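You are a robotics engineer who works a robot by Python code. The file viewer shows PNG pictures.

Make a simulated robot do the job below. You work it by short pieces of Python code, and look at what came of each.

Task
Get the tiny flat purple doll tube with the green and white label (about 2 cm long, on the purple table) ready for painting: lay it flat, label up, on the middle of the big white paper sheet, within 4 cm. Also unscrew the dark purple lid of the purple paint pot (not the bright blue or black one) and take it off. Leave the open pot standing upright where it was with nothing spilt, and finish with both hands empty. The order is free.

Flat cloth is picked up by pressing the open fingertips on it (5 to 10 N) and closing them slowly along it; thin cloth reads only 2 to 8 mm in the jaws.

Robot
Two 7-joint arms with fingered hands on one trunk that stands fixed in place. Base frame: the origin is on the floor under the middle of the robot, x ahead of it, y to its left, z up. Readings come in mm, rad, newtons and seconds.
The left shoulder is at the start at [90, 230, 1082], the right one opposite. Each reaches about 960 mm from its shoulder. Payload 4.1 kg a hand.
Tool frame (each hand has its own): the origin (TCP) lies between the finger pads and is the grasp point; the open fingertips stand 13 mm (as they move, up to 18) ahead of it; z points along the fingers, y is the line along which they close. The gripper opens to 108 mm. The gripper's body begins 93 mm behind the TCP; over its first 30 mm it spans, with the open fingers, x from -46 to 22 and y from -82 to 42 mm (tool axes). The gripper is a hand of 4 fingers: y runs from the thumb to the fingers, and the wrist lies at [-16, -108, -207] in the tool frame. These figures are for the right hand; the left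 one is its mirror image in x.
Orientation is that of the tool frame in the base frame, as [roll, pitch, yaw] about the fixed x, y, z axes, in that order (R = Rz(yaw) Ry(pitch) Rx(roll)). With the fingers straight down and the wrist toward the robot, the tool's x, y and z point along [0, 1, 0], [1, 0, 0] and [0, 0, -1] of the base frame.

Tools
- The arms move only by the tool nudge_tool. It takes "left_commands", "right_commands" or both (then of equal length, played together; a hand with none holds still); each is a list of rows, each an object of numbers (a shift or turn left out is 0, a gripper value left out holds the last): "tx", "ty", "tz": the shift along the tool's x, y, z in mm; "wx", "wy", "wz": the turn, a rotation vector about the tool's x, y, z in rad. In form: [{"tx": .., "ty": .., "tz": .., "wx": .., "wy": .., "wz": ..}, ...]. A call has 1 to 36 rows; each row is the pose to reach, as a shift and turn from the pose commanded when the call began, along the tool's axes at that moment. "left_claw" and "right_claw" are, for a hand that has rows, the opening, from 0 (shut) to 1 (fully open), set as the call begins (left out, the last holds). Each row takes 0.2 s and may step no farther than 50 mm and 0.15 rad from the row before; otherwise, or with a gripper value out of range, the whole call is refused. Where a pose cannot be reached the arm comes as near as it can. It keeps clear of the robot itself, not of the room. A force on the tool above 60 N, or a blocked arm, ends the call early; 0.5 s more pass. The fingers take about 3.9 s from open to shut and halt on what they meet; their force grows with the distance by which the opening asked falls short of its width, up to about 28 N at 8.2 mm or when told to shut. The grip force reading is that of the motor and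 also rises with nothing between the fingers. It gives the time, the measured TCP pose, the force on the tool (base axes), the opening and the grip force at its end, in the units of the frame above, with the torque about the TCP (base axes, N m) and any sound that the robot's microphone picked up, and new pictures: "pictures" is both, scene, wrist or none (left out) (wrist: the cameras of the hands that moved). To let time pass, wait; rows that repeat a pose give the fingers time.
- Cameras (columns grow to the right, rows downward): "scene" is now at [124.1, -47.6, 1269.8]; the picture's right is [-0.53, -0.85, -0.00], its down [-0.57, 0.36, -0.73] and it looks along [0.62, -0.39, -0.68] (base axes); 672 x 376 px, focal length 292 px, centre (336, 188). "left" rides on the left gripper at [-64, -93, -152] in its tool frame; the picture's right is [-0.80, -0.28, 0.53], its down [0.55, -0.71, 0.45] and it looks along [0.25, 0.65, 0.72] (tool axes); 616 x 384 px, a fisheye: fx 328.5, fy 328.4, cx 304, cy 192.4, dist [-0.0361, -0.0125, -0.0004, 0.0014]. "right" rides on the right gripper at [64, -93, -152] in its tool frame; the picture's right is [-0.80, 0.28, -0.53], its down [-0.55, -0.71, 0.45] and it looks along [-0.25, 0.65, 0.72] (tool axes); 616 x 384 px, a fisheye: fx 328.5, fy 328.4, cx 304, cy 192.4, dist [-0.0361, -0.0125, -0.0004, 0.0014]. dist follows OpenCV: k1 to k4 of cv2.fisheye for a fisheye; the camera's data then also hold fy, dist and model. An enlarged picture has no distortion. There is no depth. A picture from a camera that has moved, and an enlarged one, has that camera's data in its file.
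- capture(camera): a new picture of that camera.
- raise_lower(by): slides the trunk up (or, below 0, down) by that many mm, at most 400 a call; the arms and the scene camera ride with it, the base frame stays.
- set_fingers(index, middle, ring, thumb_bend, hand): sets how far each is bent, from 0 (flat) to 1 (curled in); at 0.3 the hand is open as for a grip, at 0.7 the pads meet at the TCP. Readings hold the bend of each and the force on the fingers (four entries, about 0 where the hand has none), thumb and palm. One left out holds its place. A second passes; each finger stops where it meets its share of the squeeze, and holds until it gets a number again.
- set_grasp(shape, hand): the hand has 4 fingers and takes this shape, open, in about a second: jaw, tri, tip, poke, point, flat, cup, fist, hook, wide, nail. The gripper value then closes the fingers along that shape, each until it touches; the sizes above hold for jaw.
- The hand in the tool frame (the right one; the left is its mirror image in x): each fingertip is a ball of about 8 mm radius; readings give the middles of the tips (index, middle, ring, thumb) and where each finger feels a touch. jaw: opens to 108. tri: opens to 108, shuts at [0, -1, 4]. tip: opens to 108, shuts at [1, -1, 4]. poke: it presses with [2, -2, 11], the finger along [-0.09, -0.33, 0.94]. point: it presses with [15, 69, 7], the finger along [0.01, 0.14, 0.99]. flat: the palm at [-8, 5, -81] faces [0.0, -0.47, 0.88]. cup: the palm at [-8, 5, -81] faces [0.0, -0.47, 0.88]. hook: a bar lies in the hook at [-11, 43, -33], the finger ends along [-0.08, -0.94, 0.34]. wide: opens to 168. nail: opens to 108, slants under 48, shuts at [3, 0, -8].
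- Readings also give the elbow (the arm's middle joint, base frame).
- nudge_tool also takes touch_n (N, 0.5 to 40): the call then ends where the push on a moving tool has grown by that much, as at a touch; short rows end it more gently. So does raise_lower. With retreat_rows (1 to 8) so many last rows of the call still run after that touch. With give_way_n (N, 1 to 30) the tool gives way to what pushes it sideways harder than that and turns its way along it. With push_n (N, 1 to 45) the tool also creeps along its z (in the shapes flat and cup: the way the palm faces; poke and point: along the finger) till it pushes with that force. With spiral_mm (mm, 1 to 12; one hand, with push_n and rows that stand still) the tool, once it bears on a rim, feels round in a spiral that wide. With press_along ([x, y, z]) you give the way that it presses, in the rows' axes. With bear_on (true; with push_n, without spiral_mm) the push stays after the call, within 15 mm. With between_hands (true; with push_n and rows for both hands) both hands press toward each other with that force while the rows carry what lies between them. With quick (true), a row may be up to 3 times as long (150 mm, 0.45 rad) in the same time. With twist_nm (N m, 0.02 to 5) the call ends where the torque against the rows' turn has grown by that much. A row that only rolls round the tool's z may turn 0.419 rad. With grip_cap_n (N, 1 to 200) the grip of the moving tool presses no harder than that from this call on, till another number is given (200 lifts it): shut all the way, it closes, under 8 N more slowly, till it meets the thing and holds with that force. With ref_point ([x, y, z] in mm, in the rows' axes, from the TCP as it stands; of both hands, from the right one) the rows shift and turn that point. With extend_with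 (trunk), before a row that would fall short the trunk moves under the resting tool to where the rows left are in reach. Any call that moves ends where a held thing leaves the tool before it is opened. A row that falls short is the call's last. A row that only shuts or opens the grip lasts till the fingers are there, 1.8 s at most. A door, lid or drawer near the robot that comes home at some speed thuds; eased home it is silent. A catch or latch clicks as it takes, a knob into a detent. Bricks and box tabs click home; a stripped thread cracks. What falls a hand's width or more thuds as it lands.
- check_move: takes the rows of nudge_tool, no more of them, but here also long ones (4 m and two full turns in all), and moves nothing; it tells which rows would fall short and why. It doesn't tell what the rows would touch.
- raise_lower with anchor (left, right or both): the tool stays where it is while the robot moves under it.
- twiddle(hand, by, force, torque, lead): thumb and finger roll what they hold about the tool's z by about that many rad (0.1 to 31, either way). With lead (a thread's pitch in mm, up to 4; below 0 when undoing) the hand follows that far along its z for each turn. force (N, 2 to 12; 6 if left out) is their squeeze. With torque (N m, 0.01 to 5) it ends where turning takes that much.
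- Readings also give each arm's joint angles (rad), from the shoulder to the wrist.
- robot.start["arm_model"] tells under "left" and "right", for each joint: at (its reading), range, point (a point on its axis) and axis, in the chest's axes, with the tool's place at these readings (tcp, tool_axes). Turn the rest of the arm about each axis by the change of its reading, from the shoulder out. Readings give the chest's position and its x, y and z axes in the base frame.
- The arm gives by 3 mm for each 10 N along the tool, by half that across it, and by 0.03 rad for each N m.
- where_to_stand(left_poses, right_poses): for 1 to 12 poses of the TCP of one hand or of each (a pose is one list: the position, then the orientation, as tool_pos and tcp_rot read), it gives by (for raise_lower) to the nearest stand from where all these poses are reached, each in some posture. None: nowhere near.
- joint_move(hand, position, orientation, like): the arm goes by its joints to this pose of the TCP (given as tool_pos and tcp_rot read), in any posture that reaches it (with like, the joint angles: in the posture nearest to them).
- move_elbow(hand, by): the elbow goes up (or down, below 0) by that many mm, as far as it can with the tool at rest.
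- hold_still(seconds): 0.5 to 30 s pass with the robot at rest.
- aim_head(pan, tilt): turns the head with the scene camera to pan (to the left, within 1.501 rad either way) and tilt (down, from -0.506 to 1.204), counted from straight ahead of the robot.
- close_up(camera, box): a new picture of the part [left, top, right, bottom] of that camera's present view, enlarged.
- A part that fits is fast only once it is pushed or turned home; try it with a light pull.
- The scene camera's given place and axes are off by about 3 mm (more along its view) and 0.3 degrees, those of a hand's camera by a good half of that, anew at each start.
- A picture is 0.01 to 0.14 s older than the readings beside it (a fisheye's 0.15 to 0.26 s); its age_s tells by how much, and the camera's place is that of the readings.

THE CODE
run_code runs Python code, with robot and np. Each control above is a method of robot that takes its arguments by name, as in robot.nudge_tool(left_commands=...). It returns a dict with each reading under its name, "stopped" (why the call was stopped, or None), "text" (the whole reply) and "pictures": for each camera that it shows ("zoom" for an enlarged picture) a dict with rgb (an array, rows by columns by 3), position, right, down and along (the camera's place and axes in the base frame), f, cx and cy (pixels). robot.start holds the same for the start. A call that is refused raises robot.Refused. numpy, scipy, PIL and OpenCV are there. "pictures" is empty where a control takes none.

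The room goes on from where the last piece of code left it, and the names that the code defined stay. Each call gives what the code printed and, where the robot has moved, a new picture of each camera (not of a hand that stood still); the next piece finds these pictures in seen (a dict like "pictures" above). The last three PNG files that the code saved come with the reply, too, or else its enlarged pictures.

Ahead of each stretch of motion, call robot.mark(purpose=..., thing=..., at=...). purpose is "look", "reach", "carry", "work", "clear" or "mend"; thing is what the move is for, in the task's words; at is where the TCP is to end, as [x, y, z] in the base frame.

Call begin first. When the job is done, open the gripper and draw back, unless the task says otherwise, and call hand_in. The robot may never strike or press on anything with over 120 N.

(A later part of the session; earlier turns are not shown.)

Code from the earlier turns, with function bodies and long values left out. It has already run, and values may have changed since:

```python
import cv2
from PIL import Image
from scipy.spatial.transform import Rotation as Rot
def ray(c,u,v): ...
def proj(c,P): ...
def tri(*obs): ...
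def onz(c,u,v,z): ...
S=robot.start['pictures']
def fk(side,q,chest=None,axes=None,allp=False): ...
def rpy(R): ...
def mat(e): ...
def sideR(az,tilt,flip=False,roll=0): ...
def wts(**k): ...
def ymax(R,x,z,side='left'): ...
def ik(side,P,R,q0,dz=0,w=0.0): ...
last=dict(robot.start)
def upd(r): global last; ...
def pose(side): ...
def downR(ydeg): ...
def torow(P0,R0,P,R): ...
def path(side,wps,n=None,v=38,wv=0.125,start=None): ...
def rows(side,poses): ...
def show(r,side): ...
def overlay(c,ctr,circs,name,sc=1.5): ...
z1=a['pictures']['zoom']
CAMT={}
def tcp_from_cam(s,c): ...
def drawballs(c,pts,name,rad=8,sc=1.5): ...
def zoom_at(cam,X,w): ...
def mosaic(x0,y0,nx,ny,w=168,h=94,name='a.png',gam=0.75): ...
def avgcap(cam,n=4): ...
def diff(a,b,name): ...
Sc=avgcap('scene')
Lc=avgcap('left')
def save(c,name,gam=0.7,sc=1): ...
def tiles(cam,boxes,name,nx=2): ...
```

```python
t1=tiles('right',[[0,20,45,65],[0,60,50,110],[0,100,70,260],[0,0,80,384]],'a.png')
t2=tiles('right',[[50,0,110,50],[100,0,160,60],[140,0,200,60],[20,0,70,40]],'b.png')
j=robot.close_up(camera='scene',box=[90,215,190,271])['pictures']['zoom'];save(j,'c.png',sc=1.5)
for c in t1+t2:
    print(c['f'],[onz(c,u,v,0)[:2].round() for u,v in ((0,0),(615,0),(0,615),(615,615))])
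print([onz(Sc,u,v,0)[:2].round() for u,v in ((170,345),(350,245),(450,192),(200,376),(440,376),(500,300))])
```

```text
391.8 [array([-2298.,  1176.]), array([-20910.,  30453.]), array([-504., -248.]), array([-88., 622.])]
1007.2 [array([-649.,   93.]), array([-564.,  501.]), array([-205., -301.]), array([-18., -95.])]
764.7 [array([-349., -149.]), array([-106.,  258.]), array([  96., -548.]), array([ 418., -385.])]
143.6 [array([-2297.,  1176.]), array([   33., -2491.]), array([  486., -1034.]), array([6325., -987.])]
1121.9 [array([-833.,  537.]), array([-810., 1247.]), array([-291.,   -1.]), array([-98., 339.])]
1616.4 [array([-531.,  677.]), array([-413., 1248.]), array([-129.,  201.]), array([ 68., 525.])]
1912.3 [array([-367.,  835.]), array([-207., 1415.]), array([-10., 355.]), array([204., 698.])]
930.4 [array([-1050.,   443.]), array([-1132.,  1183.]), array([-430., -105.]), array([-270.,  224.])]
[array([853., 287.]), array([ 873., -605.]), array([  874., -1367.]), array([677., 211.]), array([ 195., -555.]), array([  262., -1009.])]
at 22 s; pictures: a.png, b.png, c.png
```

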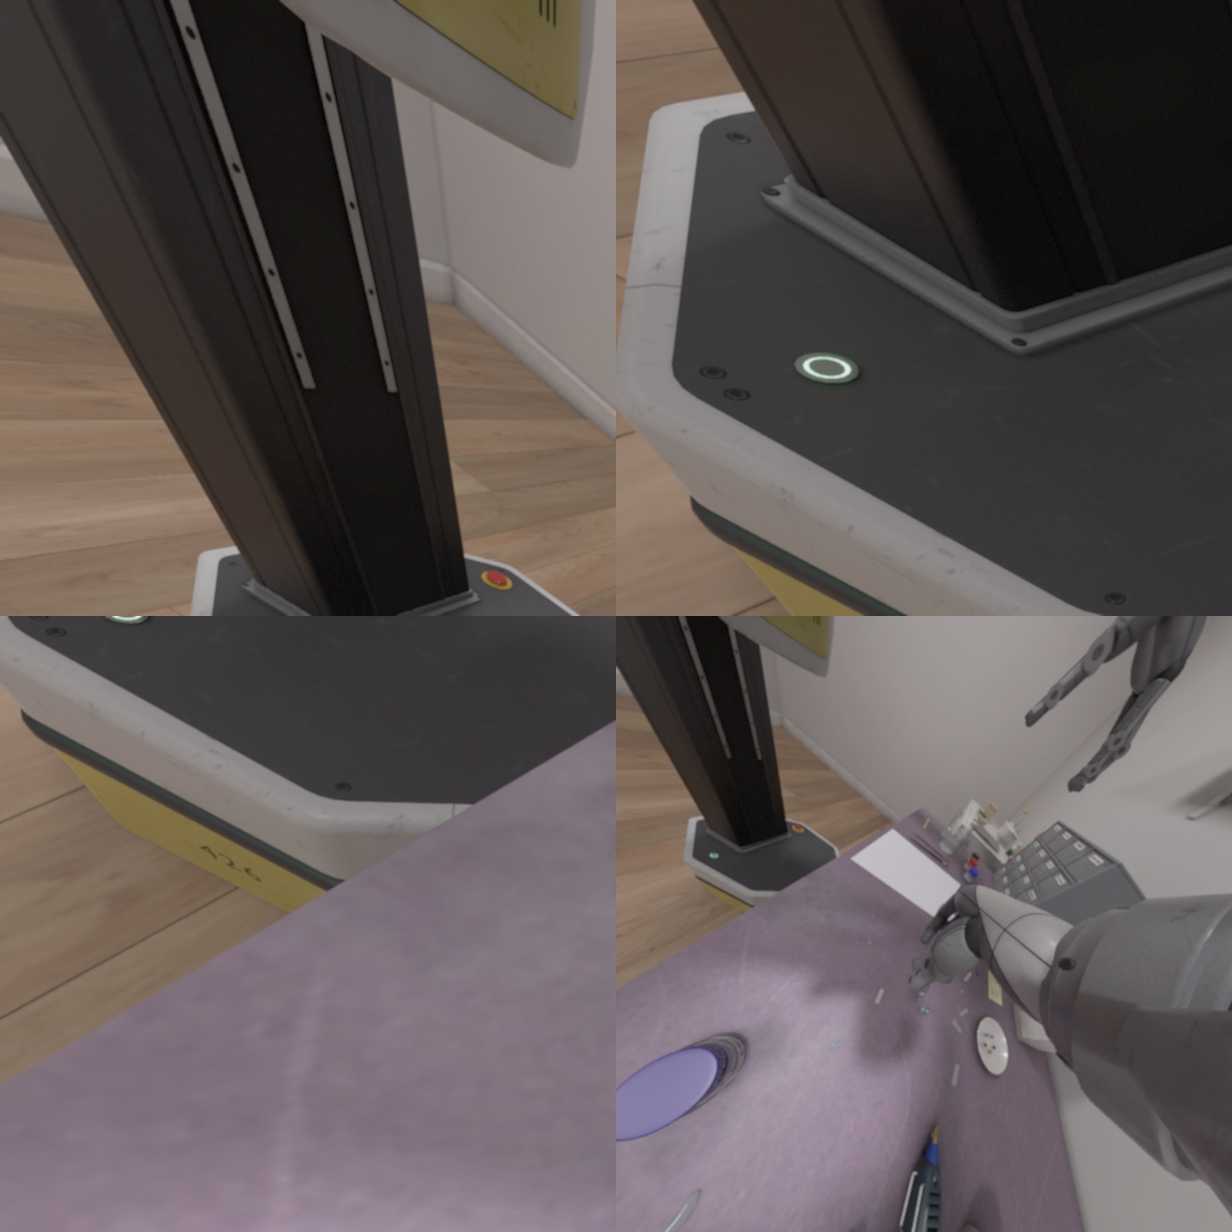

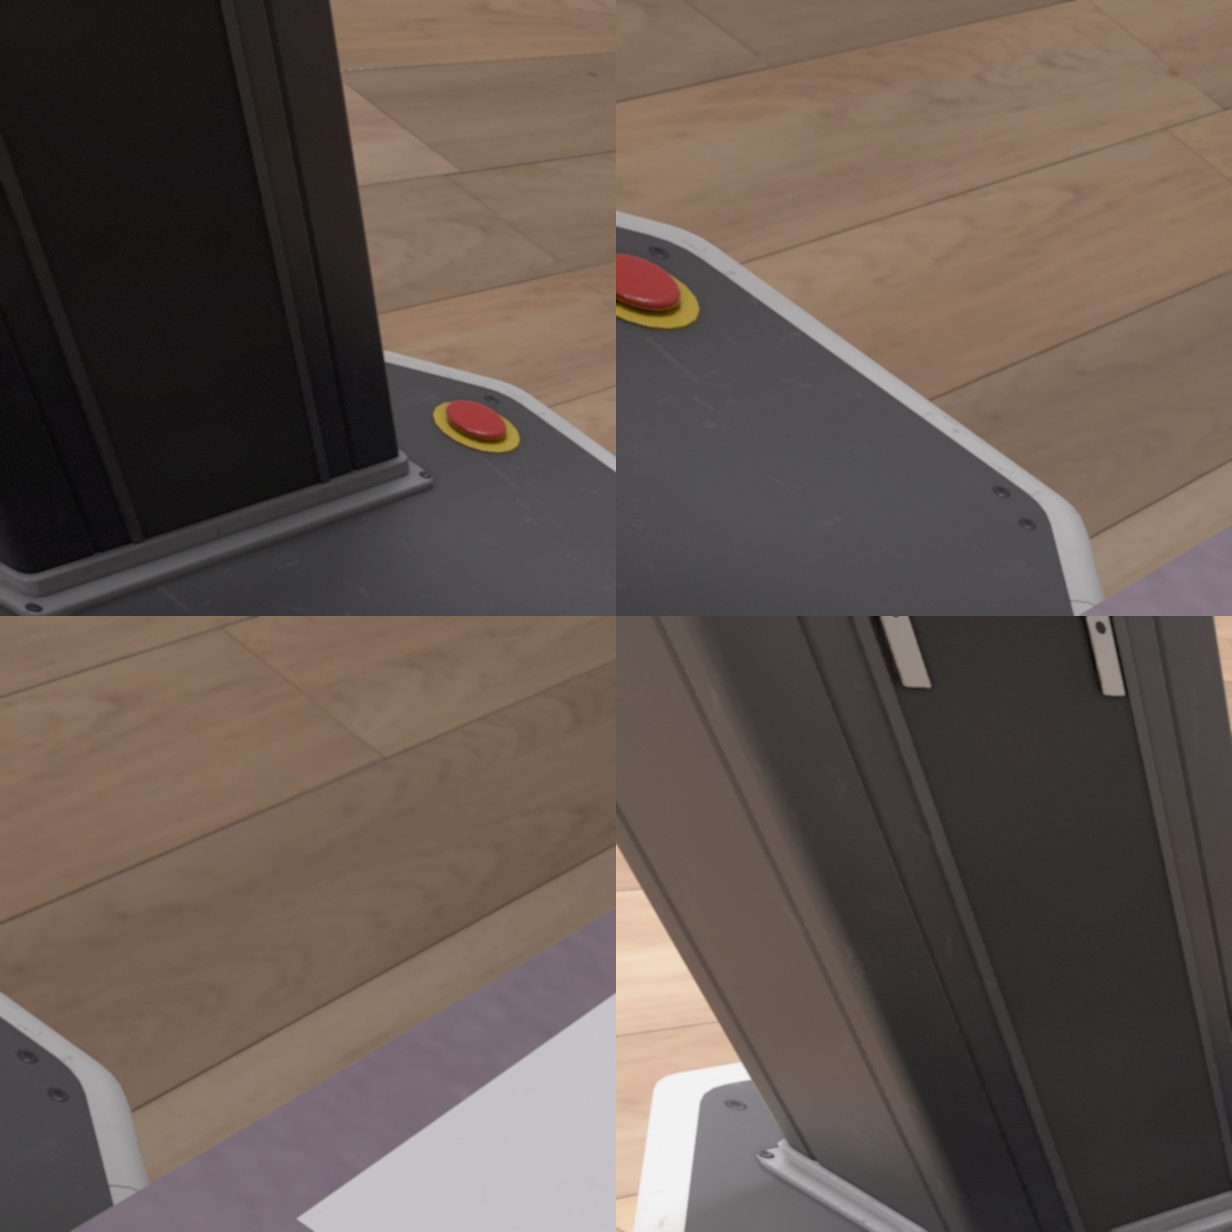

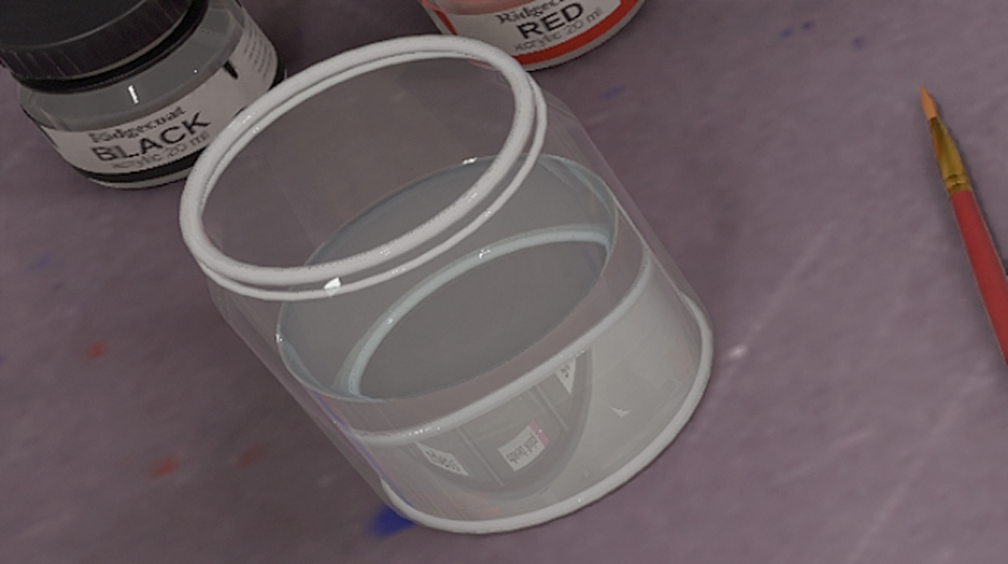

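```python
def camat(side,P,R):
    c=dict(S[side]);M=R@CAMT[side][1]
    c['position']=np.array(P)+R@CAMT[side][0];c['right'],c['down'],c['along']=M.T;return c
for P,R,nm in [([400,-600,900],downR(90),'d90'),([400,-600,900],downR(135),'d135'),([400,-600,900],downR(180),'d180'),([400,-600,900],downR(90)@Rot.from_rotvec([0.6,0,0]).as_matrix(),'d90 lean'),([380,-600,880],downR(110)@Rot.from_rotvec([0.5,0.2,0]).as_matrix(),'d110 lean')]:
    c=camat('right',P,R)
    print(nm,c['position'],c['along'],[ (onz(c,u,v,0)[:2].round().tolist() if ray(c,u,v)[1][2]<0 else None) for u,v in ((30,40),(300,10),(560,30),(10,190),(30,340),(250,370),(200,190))])
    print('   ',robot.check_move(right_commands=rows('right',[(P,R)]))['text'].split('\n')[0])
```

```text
d90 [ 335.07 -690.29 1049.76] [ 0.25  0.65 -0.72] [[-867.0, 69.0], [73.0, 1896.0], None, [-278.0, -488.0], [78.0, -838.0], [753.0, -535.0], [312.0, -27.0]]
    every row is in reach
d135 [ 417.93 -709.76 1049.76] [-0.29  0.63 -0.72] [[-969.0, -1023.0], [-1596.0, 934.0], None, [-159.0, -1000.0], [340.0, -996.0], [604.0, -304.0], [-68.0, -257.0]]
    every row is in reach
d180 [ 490.29 -664.93 1049.76] [-0.65  0.25 -0.72] [[-269.0, -1867.0], [-2096.0, -927.0], None, [288.0, -1278.0], [638.0, -922.0], [335.0, -247.0], [-173.0, -688.0]]
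    every row is in reach
d90 lean [ 335.07 -589.96 1074.58] [ 0.25  0.13 -0.96] [[-662.0, -562.0], [214.0, 122.0], [1666.0, 1801.0], [-337.0, -1057.0], [-18.0, -1570.0], [806.0, -1113.0], [315.0, -629.0]]
    every row is in reach
d110 lean [ 352.76 -615.02 1063.92] [-0.    0.23 -0.97] [[-1095.0, -895.0], [-239.0, 139.0], [709.0, 2042.0], [-447.0, -1282.0], [70.0, -1611.0], [677.0, -909.0], [117.0, -623.0]]
    every row is in reach
at 22 s; pictures: scene
```

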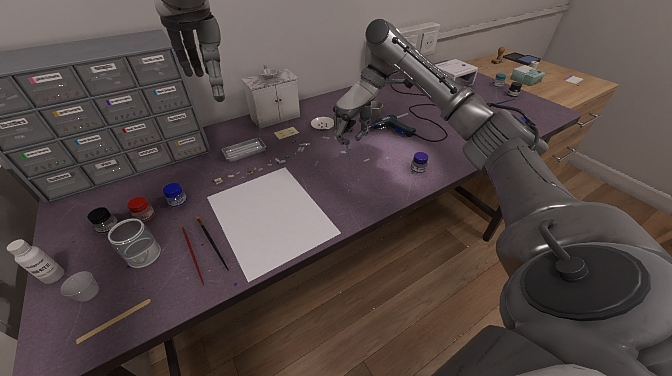

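```python
cs=[]
for b in ([0,40,16,200],[0,60,16,260],[0,10,16,160],[0,20,16,330]):
    try:
        c=robot.close_up(camera='right',box=b)['pictures']['zoom'];cs.append(c)
        print(b,c['f'],[onz(c,u,v,0)[:2].round() for u,v in ((0,0),(615,0),(0,615),(615,615))])
    except robot.Refused as e: print(b,e)
if len(cs)==4: save(np.vstack([np.hstack([cs[0]['rgb'],cs[1]['rgb']]),np.hstack([cs[2]['rgb'],cs[3]['rgb']])]),'a.png')
```

```text
[0, 40, 16, 200] 670.0 [array([-710.,  -17.]), array([-614.,  548.]), array([-136., -488.]), array([ 145., -279.])]
[0, 60, 16, 260] 579.8 [array([-594., -126.]), array([-411.,  451.]), array([ -10., -602.]), array([ 350., -420.])]
[0, 10, 16, 160] 308.3 [array([-2297.,  1176.]), array([  6900., -13297.]), array([-260., -442.]), array([651., 436.])]
[0, 20, 16, 330] 211.6 [array([-2298.,  1176.]), array([ 1073., -4126.]), array([ 120., -744.]), array([2506.,  -29.])]
at 22 s; pictures: a.png
```

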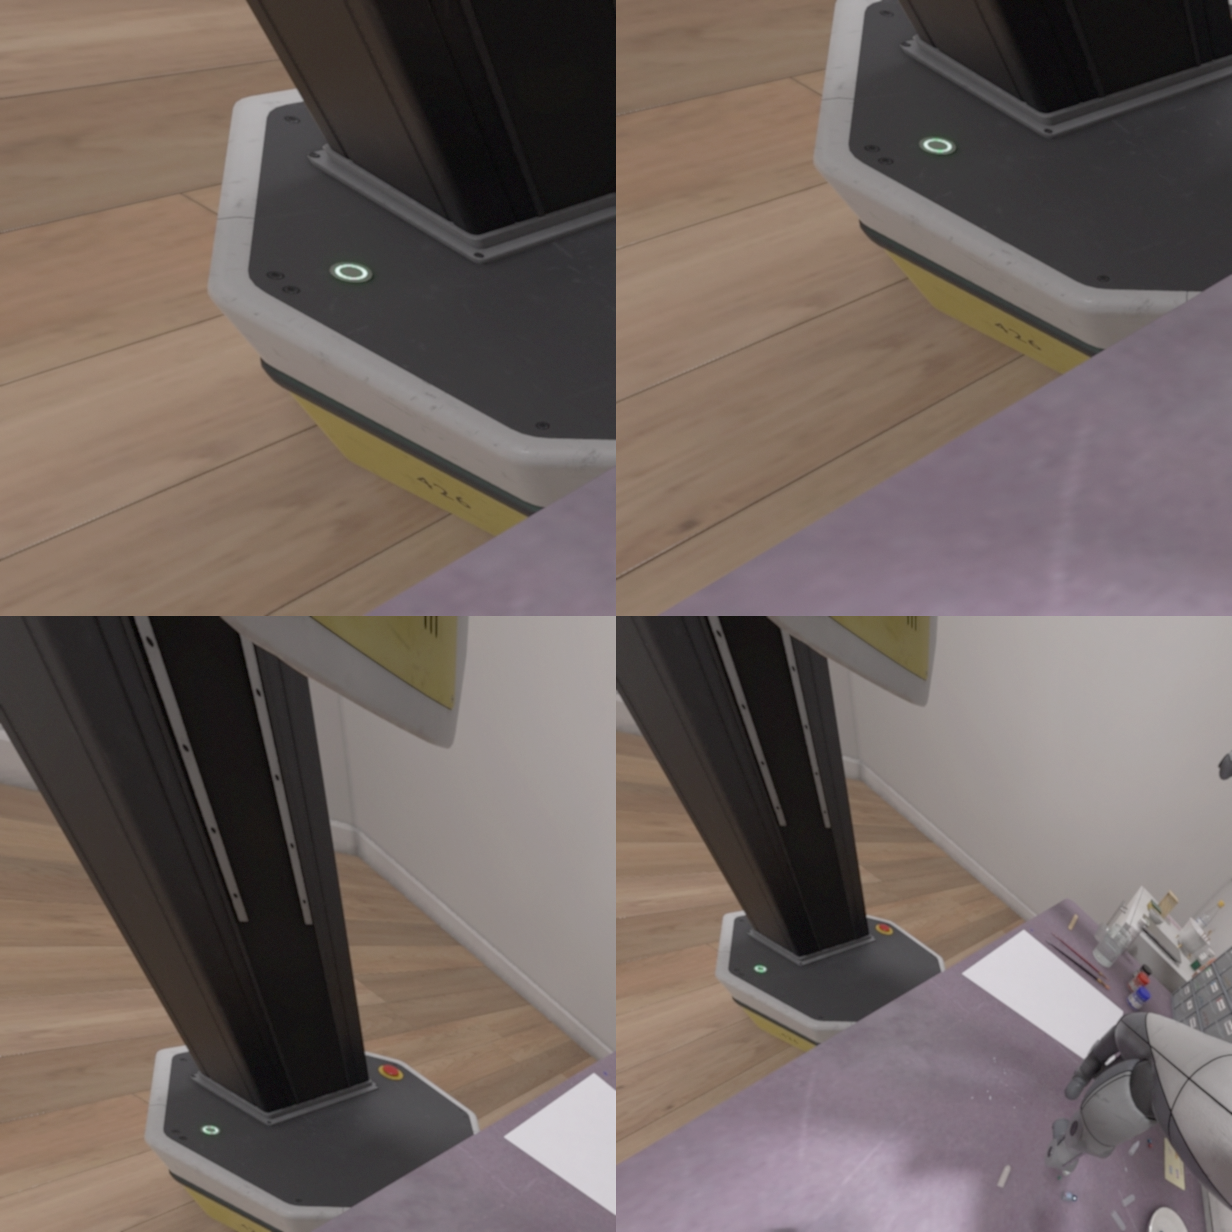

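```python
robot.mark(purpose='look',thing='tiny flat purple doll tube',at=[420,-560,890])
pp=path('right',[([560,-470,875],downR(108)),([420,-560,890],downR(140))],v=36)
rw=rows('right',pp);print(len(rw))
c=robot.check_move(right_commands=rw)['text'];print(c)
if 'every row' in c:
    r=upd(robot.nudge_tool(right_commands=rw));show(r,'right')
    t1=tiles('right',[[30,20,150,140],[140,0,280,140],[0,130,130,260],[120,130,250,260]],'a.png')
    t2=tiles('right',[[30,240,150,360],[140,250,274,384],[230,100,350,220],[260,0,400,120]],'b.png')
    for c in t1+t2:
        print(c['f'],[onz(c,u,v,0)[:2].round() for u,v in ((0,0),(615,0),(0,615),(615,615))])
```

```text
10
every row is in reach
right fingertips at the last pose, as now bent (base frame): [[403.0, -549.0, 897.0], [428.0, -555.0, 941.0], [443.0, -544.0, 950.0], [433.0, -571.0, 899.0]]
t 24.7 stopped None
  right_tool_pos [421.1, -560.4, 888.1]
  right_tcp_rot [-3.138, 0.001, -2.269]
  right_contact_force [0.3, 1.2, 0.5]
  right_torque [0.01, -0.01, -0.01]
  right_width 20.0
  right_gripper_force 0.2
  right_shape nail
  right_bend [0.7, 0.93, 0.95, 0.29]
  right_finger forces [0.0, 0.0, 0.1, 0.0, 0.1, 0.1]
  right_fingertips [[2.6, 18.6, -7.0], [-9.5, -4.0, -51.0], [-27.1, -7.4, -59.8], [0.4, -18.2, -9.7]]
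  right_joint angles [0.731, 1.67, -0.648, 1.67, 2.269, -1.963, -2.082]
  right_elbow [166.1, -605.8, 1117.3]
  right joints allow a turn about the tool's z of [2.443, -1.047]
  chest position [4.3, -2.8, 1053.5]
666.7 [array([-1203., -1178.]), array([-2165.,  -247.]), array([ -144., -1055.]), array([-157., -457.])]
1011.6 [array([-1279.,  -532.]), array([-2187.,   797.]), array([-251., -588.]), array([-313.,  188.])]
677.5 [array([ -469., -1122.]), array([-668., -489.]), array([  235., -1033.]), array([ 373., -570.])]
1273.1 [array([-343., -565.]), array([-424.,   38.]), array([ 184., -597.]), array([ 268., -143.])]
679.8 [array([  -31., -1033.]), array([  11., -473.]), array([ 513., -972.]), array([ 726., -549.])]
1047.7 [array([ 115., -607.]), array([202.,  -7.]), array([ 563., -631.]), array([ 756., -181.])]
1612.6 [array([-525.,  -49.]), array([-685.,  811.]), array([  63., -181.]), array([117., 426.])]
1213.7 [array([-1750.,   412.]), array([-3782.,  3702.]), array([-388.,   47.]), array([-552., 1435.])]
at 25 s; pictures: scene, right, a.png, b.png
```

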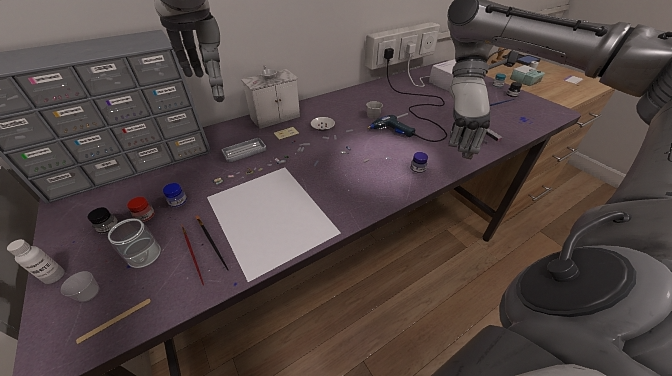

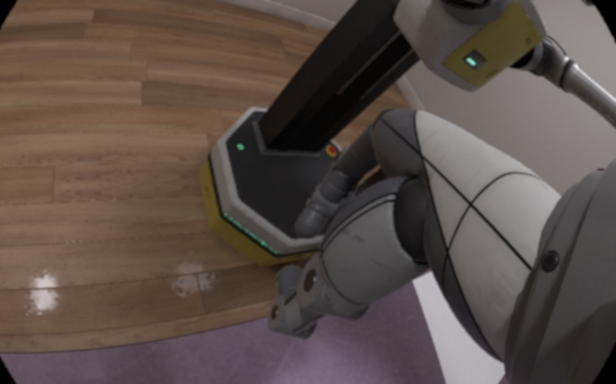

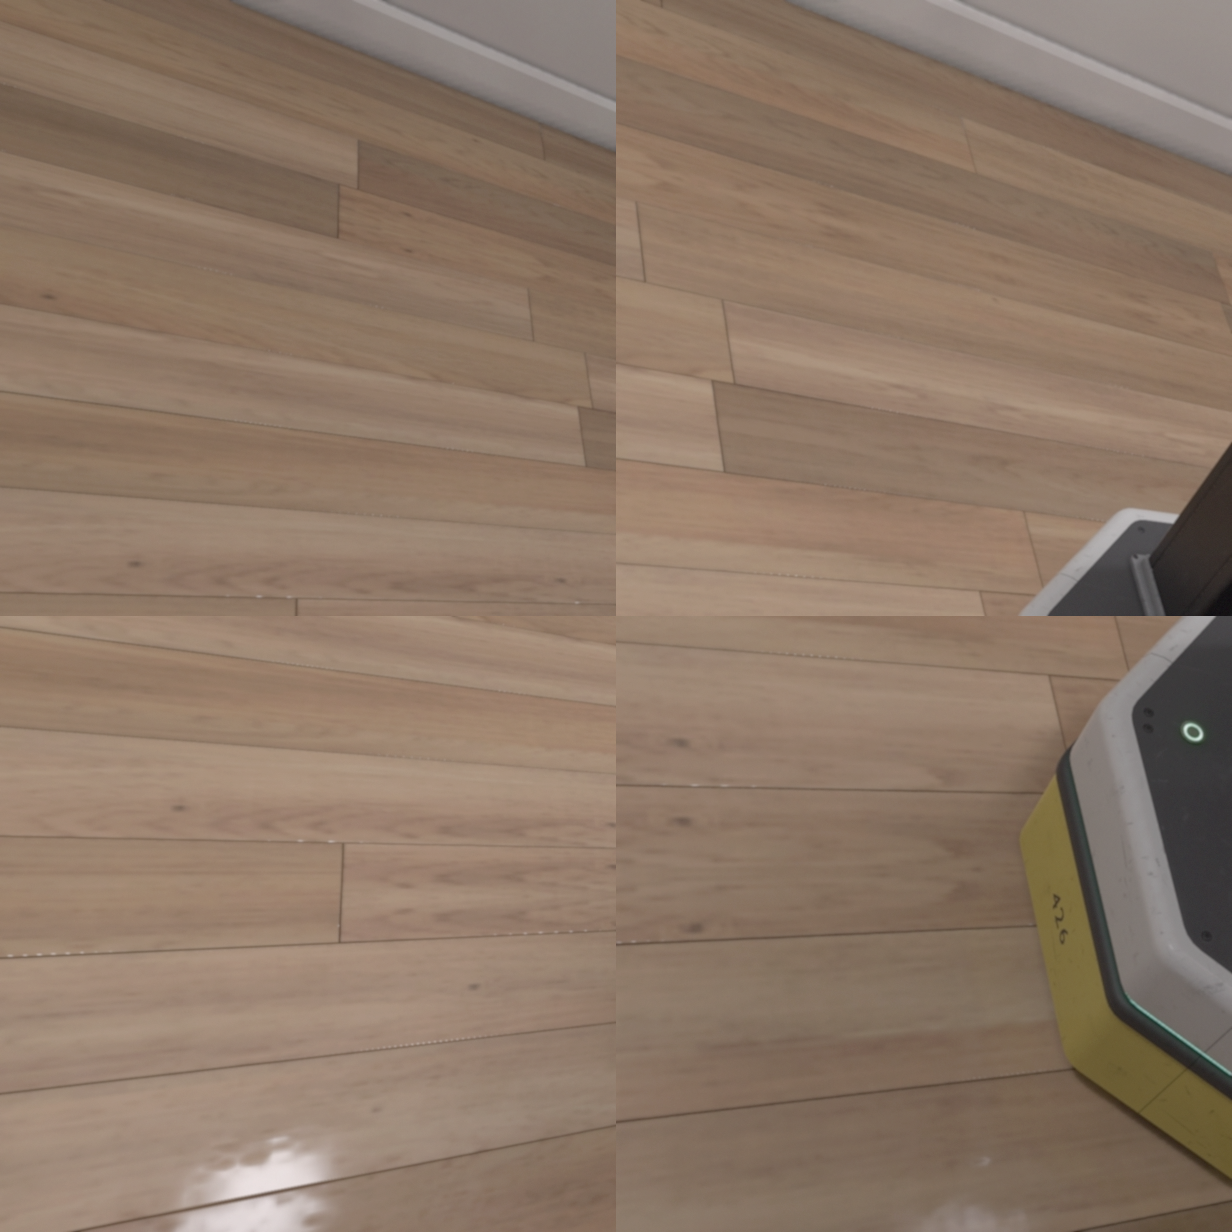

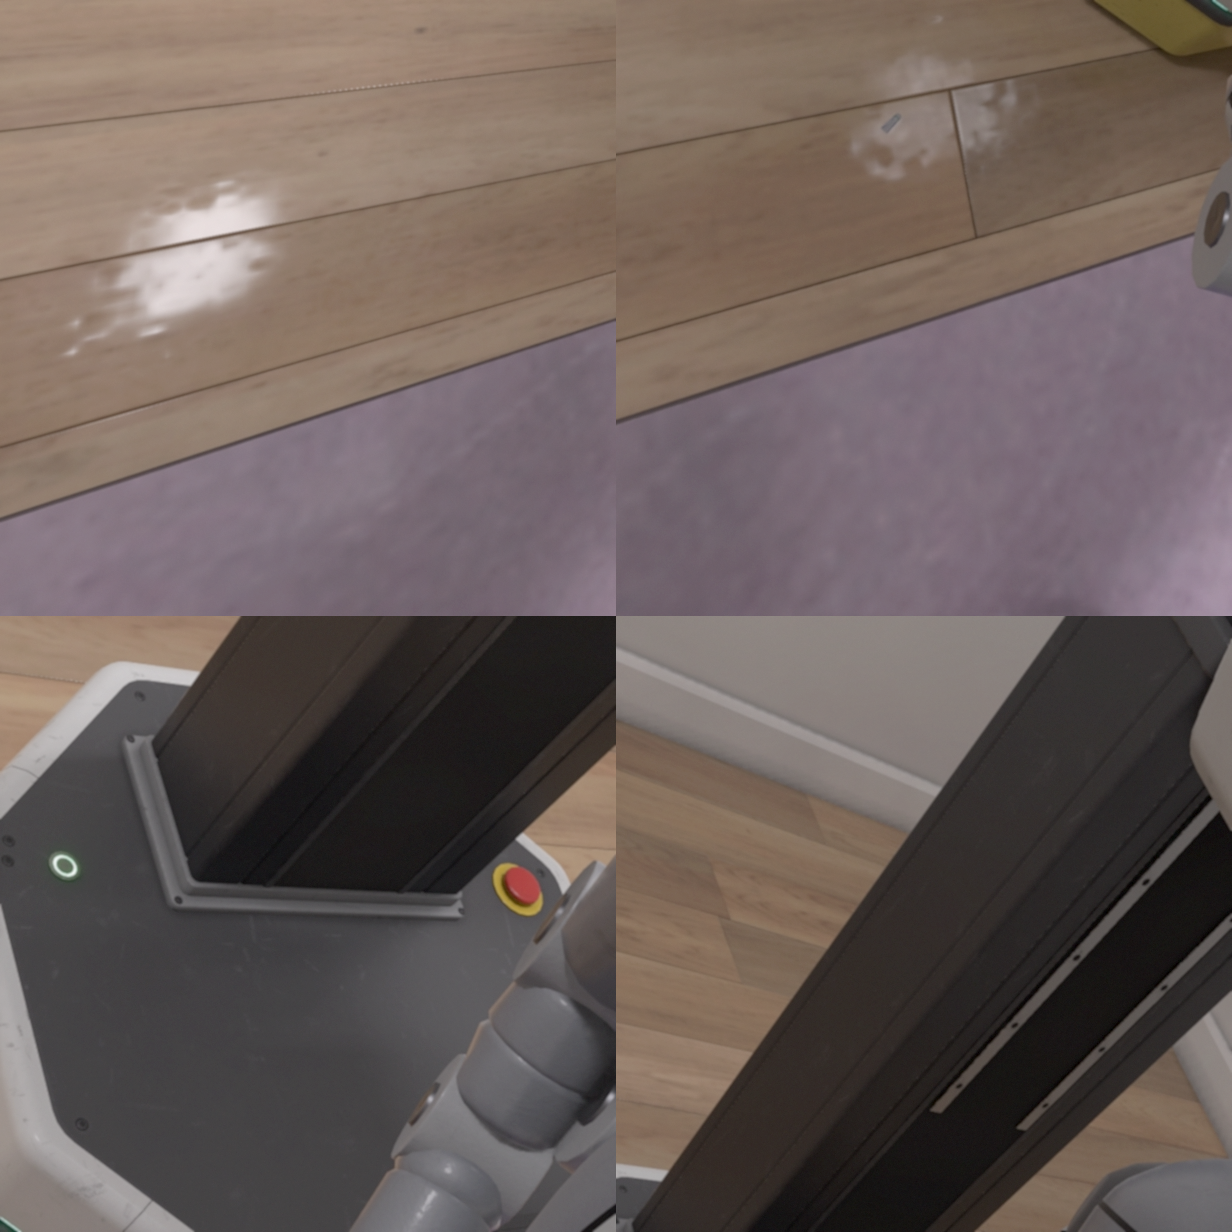

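```python
X=onz(t2[1],275,124,2);print(X)
f1=zoom_at('right',X,20);print(f1['f'])
u,v=proj(f1,X);u,v=int(u),int(v)
save(f1['rgb'][v-50:v+50,u-50:u+50],'a.png',sc=8);print(u,v)
for yd in range(-180,180,30):
    print(yd,wts(right_poses=[list(X[:2])+[-10]+rpy(downR(yd)),list(X[:2])+[100]+rpy(downR(yd))]),wts(left_poses=[list(X[:2])+[100]+rpy(downR(yd))]))
```

```text
[ 265.7  -402.26    2.  ]
2297.9
315 312
-180 -400.0 None
-150 -400.0 None
-120 -400.0 None
-90 -300.0 None
-60 -300.0 None
-30 -300.0 None
0 -400.0 None
30 -400.0 None
60 -400.0 None
90 -400.0 None
120 -400.0 None
150 -400.0 None
at 25 s; pictures: scene, a.png
```

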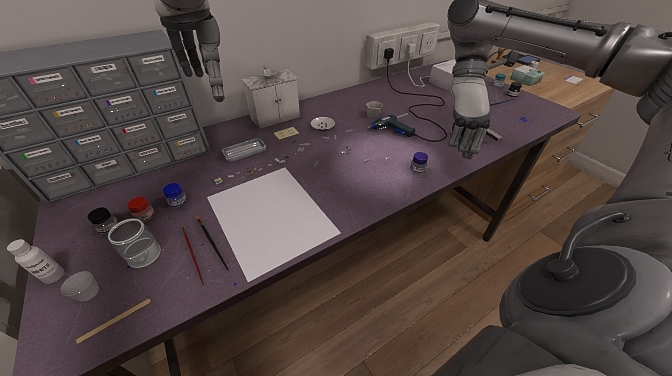

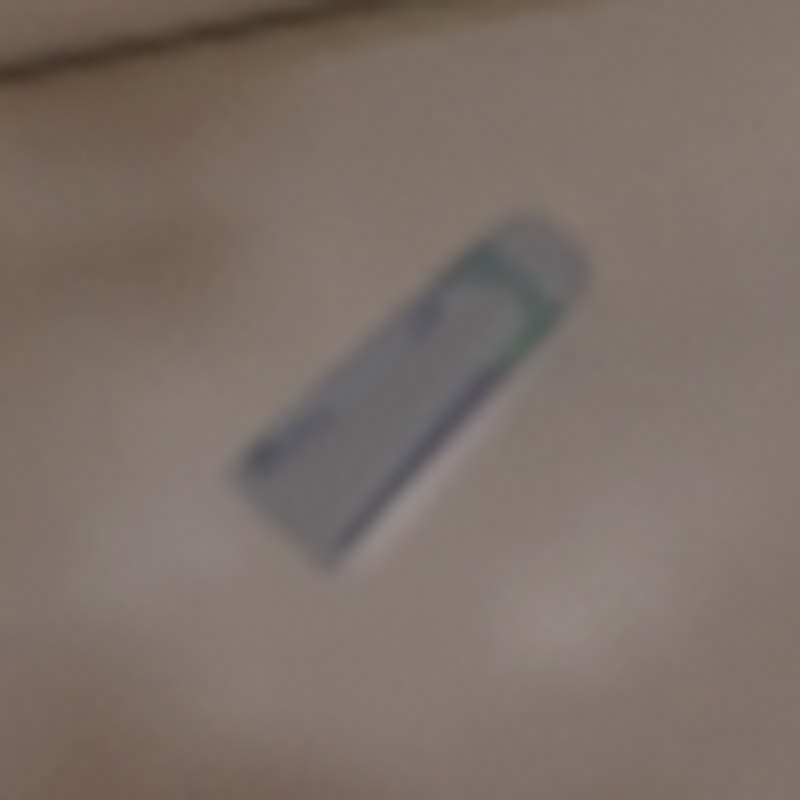

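```python
cr=onz(f1,265+280/8,262+522/8,1);hd=onz(f1,265+565/8,262+230/8,2)
print(cr,hd,np.linalg.norm(hd-cr),np.degrees(np.arctan2(*(hd-cr)[[1,0]])))
print('base bottom',[onz(t1[3],u,v,20).round() for u,v in ((405,222),(452,448))],onz(t2[1],562,53,20).round())
Rc=robot.capture(camera='right')['pictures']['right']
print('table edge',[onz(Rc,u,v,750).round() for u,v in ((10,353),(150,341),(265,317))])
print('base screw',tri((t2[2],82,508),(cs[0],542,425)))
print('leg',onz(Sc,486,240,0))
for k in (0,1,2): print(k,[onz(S['scene'],u,v,750).round() for u,v in ((38,203),(16,374))][k%2])
a=np.degrees(np.arctan2(*(hd-cr)[[1,0]]))
q=last['right_joint angles']
for yd in (a-90,a+90):
    R=downR(yd)
    print(yd,'wrist',X+R@[-16,-108,-207],'cam',X+R@[64,-93,-152])
    print(robot.check_move(right_commands=rows('right',[([300,-520,800],downR(100)),([275,-450,620],R),([266,-402,480],R),([266,-402,395],R)]))['text'])
for P,yd in (([290,500,980],0),([300,300,1150],-60),([290,100,1100],-90),([300,0,1056],-90),([300,100,1056],-60),([300,200,900],-30)):
    print(P,yd,robot.check_move(left_commands=rows('left',[(P,downR(yd))]))['text'].split('\n')[0])
```

```text
[ 270.41 -408.97    1.  ] [ 258.47 -392.91    2.  ] 20.03623729711578 126.61422837480747
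base bottom [array([-118., -267.,   20.]), array([ 104., -266.,   20.])] [ 255. -104.   20.]
table edge [array([ 448., -775.,  750.]), array([ 446., -636.,  750.]), array([ 446., -520.,  750.])]
base screw (array([  88.41, -226.66,  240.13]), array([0.32, 0.32]))
leg [  511.66 -1240.94     0.  ]
0 [949. 308. 750.]
1 [506. 300. 750.]
2 [949. 308. 750.]
36.61422837480747 wrist [ 188.55 -479.51  209.  ] cam [ 152.88 -406.35  154.  ]
every row is in reach
right fingertips at the last pose, as now bent (base frame): [[276.0, -390.0, 404.0], [265.0, -413.0, 448.0], [272.0, -429.0, 457.0], [248.0, -414.0, 406.0]]
216.61422837480745 wrist [ 342.84 -325.    209.  ] cam [ 378.52 -398.16  154.  ]
every row is in reach
right fingertips at the last pose, as now bent (base frame): [[248.0, -416.0, 404.0], [260.0, -393.0, 448.0], [253.0, -377.0, 457.0], [277.0, -392.0, 406.0]]
[290, 500, 980] 0 left hand would fall short: row 1 (row 1: joint 2, 7 at its end (1 is at the shoulder); short by 34.0 mm and 0.0 rad; another posture of the arm reaches the last pose; with extend_with the robot looks for a place from which the rows are in reach)
[300, 300, 1150] -60 every row is in reach
[290, 100, 1100] -90 every row is in reach
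[300, 0, 1056] -90 every row is in reach
[300, 100, 1056] -60 every row is in reach
[300, 200, 900] -30 left hand would fall short: row 1 (row 1: joint 4 at its end (1 is at the shoulder); short by 127.0 mm and 0.122 rad; the last pose is in reach with the trunk moved by -150.0 mm; with extend_with the robot looks for a place from which the rows are in reach)
at 25 s; pictures: scene
```

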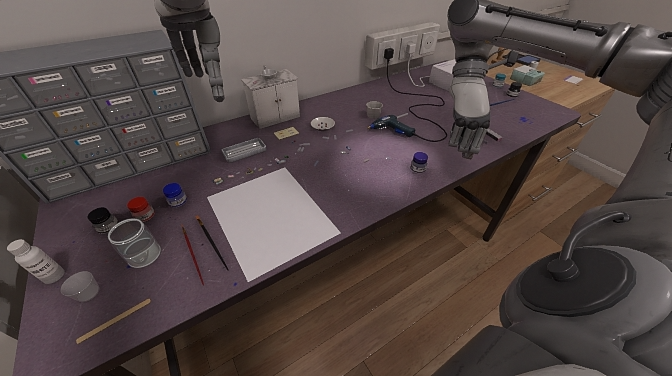

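```python
robot.mark(purpose='mend',thing='tiny flat purple doll tube',at=[264,-400,2])
Rf=downR(36.6)
pr_=path('right',[([310,-560,830],downR(105)),([275,-480,660],downR(55)),([264,-402,530],Rf)],v=36)
pl_=path('left',[([300,40,1080],downR(-70))],n=len(pr_))
rr,rl=rows('right',pr_),rows('left',pl_);print(len(rr))
c=robot.check_move(right_commands=rr,left_commands=rl)['text'];print(c)
if 'every row' in c:
    r=upd(robot.nudge_tool(right_commands=rr,left_commands=rl));show(r,'right');show(r,'left')
    for s in ('left','right'): print(fk(s,last[s+'_joint angles'],last['chest position'],allp=True)[2])
```

```text
20
every row is in reach
left fingertips at the last pose, as now bent (base frame): [[311.0, -19.0, 1077.0], [329.0, -13.0, 1077.0], [346.0, -7.0, 1081.0], [285.0, 101.0, 1078.0]]
right fingertips at the last pose, as now bent (base frame): [[275.0, -390.0, 539.0], [263.0, -412.0, 583.0], [271.0, -429.0, 592.0], [246.0, -413.0, 541.0]]
t 29.7 stopped None
  right_tool_pos [259.6, -401.6, 531.7]
  right_tcp_rot [-3.14, 0.002, 2.213]
  right_contact_force [-0.7, 0.1, -0.1]
  right_torque [0.04, 0.0, 0.02]
  right_width 20.0
  right_gripper_force 0.1
  right_shape nail
  right_bend [0.7, 0.93, 0.95, 0.29]
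  right_finger forces [0.0, 0.0, 0.0, 0.0, 0.0, 0.0]
  right_fingertips [[2.6, 18.6, -7.0], [-9.5, -4.0, -51.0], [-27.1, -7.4, -59.8], [0.4, -18.2, -9.7]]
  right_joint angles [0.389, 1.609, -1.536, 2.232, 2.611, 0.339, -1.548]
  right_elbow [130.8, -618.4, 1046.7]
  left joints allow a turn about the tool's z of [0.698, -0.873]
  right joints allow a turn about the tool's z of [0.873, -4.538]
  chest position [2.9, -2.0, 1051.8]
t 29.7 stopped None
  left_tool_pos [299.2, 42.8, 1079.9]
  left_tcp_rot [3.14, -0.005, 0.345]
  left_contact_force [-0.7, 0.7, -0.1]
  left_torque [0.02, 0.02, -0.01]
  left_width 107.6
  left_gripper_force 0.2
  left_shape jaw
  left_bend [0.3, 0.3, 0.3, 0.3]
  left_finger forces [0.0, 0.1, 0.0, 0.0, 0.1, 0.0]
  left_fingertips [[-8.5, 61.1, 3.7], [9.9, 61.6, 4.7], [27.9, 61.9, 0.0], [6.4, -61.3, 2.1]]
  left_joint angles [1.696, 1.082, -0.754, 2.311, -1.206, 1.264, -2.592]
  left_elbow [370.3, 457.1, 1206.0]
  left joints allow a turn about the tool's z of [0.698, -0.873]
  right joints allow a turn about the tool's z of [0.873, -4.538]
  chest position [2.9, -2.0, 1051.8]
[[  69.93  166.39 1052.14]
 [  91.53  232.72 1075.45]
 [ 172.33  306.99 1109.09]
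 [ 373.27  458.39 1206.7 ]
 [ 377.98  358.35 1252.75]
 [ 274.15  151.77 1287.86]
 [ 285.63  120.61 1244.09]]
[[  69.87 -165.02 1052.08]
 [  78.07 -238.11 1053.62]
 [  89.33 -352.27 1060.08]
 [ 128.12 -618.98 1046.29]
 [ 165.19 -580.55  949.83]
 [ 181.53 -478.3   740.21]
 [ 208.24 -458.62  696.31]]
at 30 s; pictures: scene, right, left
```

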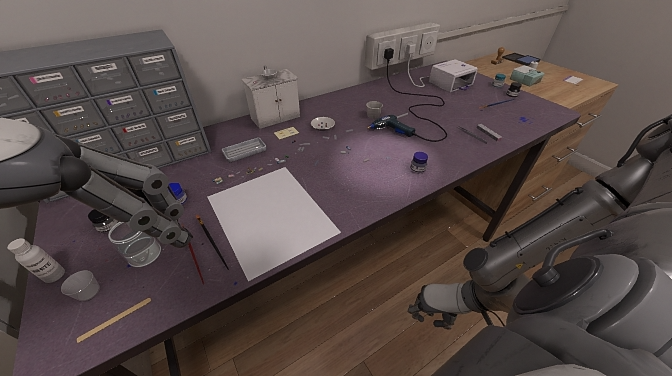

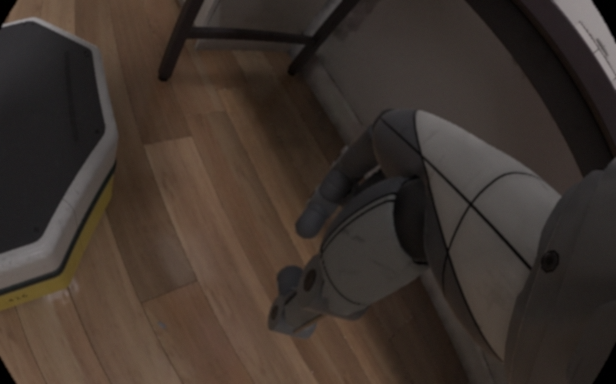

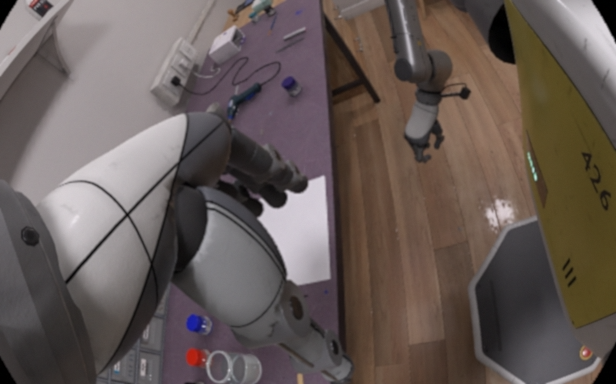

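```python
print('sideboard',onz(seen['right'],195,50,0),'leg',onz(seen['right'],163,79,0))
r=upd(robot.raise_lower(by=-340));print(r['stopped'],r['right_tool_pos'],r['left_tool_pos'],r['left_elbow'],r['chest position'])
if r['stopped'] is None:
    pp=path('right',[([264,-402,50],Rf)],v=30)
    rw=rows('right',pp)
    c=robot.check_move(right_commands=rw+rows('right',[([264,-402,-12],Rf)]))['text'];print(c)
    if 'every row' in c:
        r=upd(robot.nudge_tool(right_commands=rw+rw[-1:]));show(r,'right')
        z4=robot.close_up(camera='right',box=[210,220,330,340])['pictures']['zoom']
        z6=zoom_at('left',[264,-402,20],60)
```

```text
sideboard [654.83 359.12   0.  ] leg [503.27 232.57   0.  ]
None [261.1, -402.9, 193.3] [298.2, 41.8, 741.0] [371.4, 458.2, 869.6] [1.3, -0.7, 714.2]
every row is in reach
right fingertips at the last pose, as now bent (base frame): [[277.0, -389.0, -7.0], [265.0, -411.0, 37.0], [273.0, -428.0, 46.0], [249.0, -412.0, -5.0]]
t 36.7 stopped None
  right_tool_pos [261.7, -402.1, 48.5]
  right_tcp_rot [-3.14, 0.002, 2.212]
  right_contact_force [-0.6, 0.3, 0.7]
  right_torque [0.01, 0.01, 0.03]
  right_width 20.0
  right_gripper_force 0.0
  right_shape nail
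  right_bend [0.7, 0.93, 0.95, 0.29]
  right_finger forces [0.0, 0.0, 0.0, 0.0, 0.0, 0.0]
  right_fingertips [[2.6, 18.6, -7.0], [-9.5, -4.0, -51.0], [-27.1, -7.4, -59.8], [0.4, -18.2, -9.7]]
  right_joint angles [0.197, 1.265, -1.424, 1.833, 2.342, 0.293, -1.4]
  right_elbow [127.6, -592.7, 575.4]
  right joints allow a turn about the tool's z of [1.047, -4.712]
  chest position [1.4, -1.0, 714.0]
at 37 s; pictures: scene, right, left, 560_zoom.png, 562_zoom.png
```

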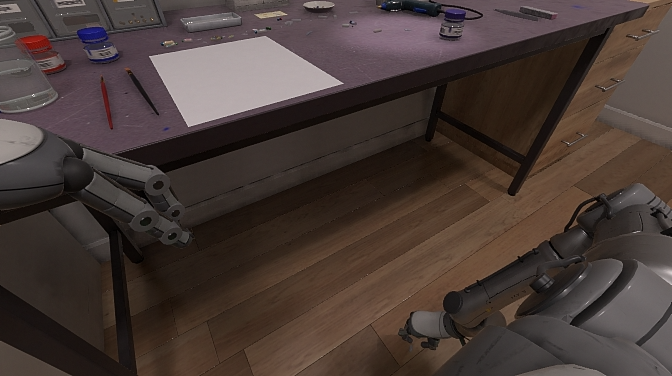

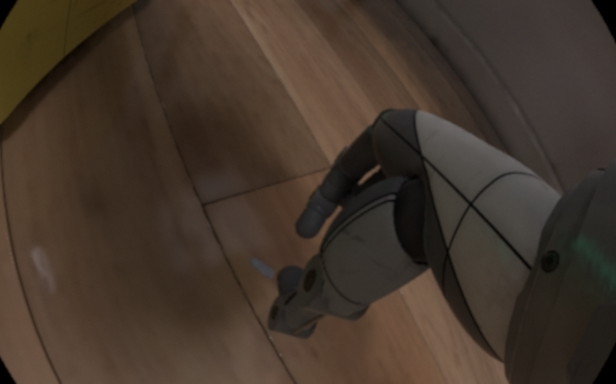

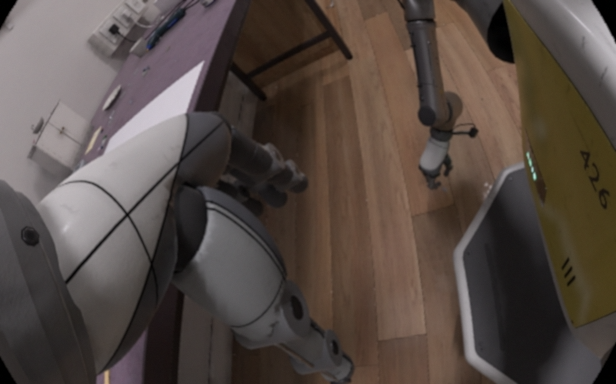

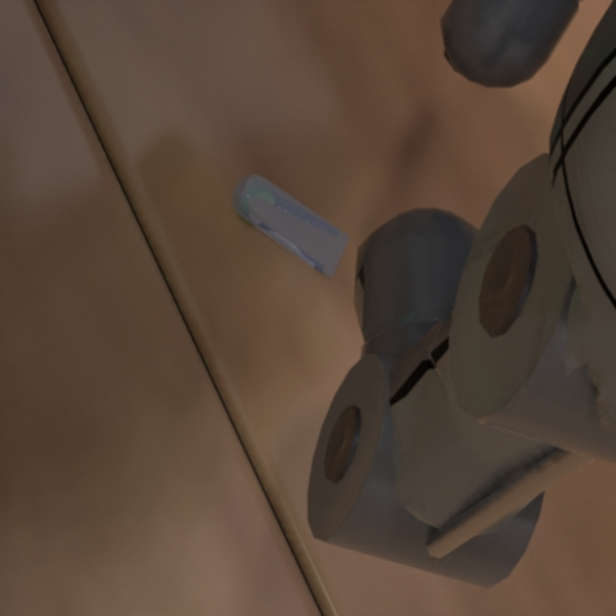

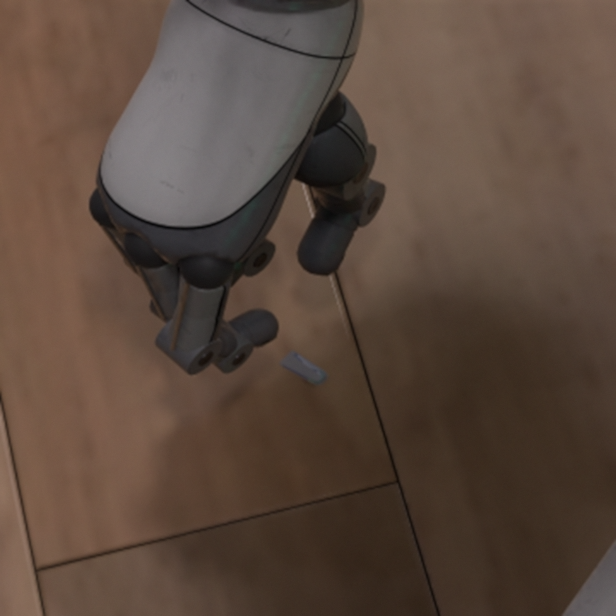

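```python
P,R=pose('right')
Ms=[CAMT['right'][1],mat([-3.14,-0.004,-3.136]).T@np.c_[z1['right'],z1['down'],z1['along']],R.T@np.c_[z4['right'],z4['down'],z4['along']],mat([-3.138,0.001,-2.269]).T@np.c_[f1['right'],f1['down'],f1['along']]]
ts=[CAMT['right'][0],mat([-3.14,-0.004,-3.136]).T@(z1['position']-[696.1,-501.6,790.7]),R.T@(z4['position']-P),mat([-3.138,0.001,-2.269]).T@(f1['position']-[421.1,-560.4,888.1])]
print(np.array(ts));Mm=Rot.from_matrix(Ms).mean();print([1000*(Mm.inv()*Rot.from_matrix(m)).as_rotvec() for m in Ms])
TC={'right':[np.mean(ts,0),Mm.as_matrix()]}
def toolcam(side,c):
    d=dict(c);d['position']=TC[side][0];d['right'],d['down'],d['along']=TC[side][1].T;return d
def avgzoom(cam,box,n=4):
    cs=[robot.close_up(camera=cam,box=box)['pictures']['zoom'] for _ in range(n)]
    c=dict(cs[0]);c['rgb']=np.mean([x['rgb'] for x in cs],0).astype(np.uint8);return c
def avgat(cam,X,w,n=4):
    cs=[zoom_at(cam,X,w) for _ in range(n)]
    c=dict(cs[0]);c['rgb']=np.mean([x['rgb'] for x in cs if x['cx']==c['cx'] and x['cy']==c['cy']],0).astype(np.uint8);return c
h1=avgzoom('right',[240,200,340,300])
drawballs(toolcam('right',h1),np.array(last['right_fingertips'])[[0,3]],'a.png',rad=7.3,sc=2)
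s1=avgat('scene',[262,-402,35],42);save(s1,'b.png',0.6,2)
l1=avgat('left',[262,-402,25],30);save(l1['rgb'][180:440,150:410],'c.png',0.6,4)
```

```text
[[  64.93  -90.29 -149.76]
 [  64.23  -92.99 -151.3 ]
 [  64.43  -91.31 -150.68]
 [  64.04  -91.75 -152.44]]
[array([ 0.08, -1.62,  0.34]), array([1.36, 3.48, 3.49]), array([-1.03,  0.93, -1.17]), array([-0.41, -2.79, -2.66])]
at 37 s; pictures: a.png, b.png, c.png
```

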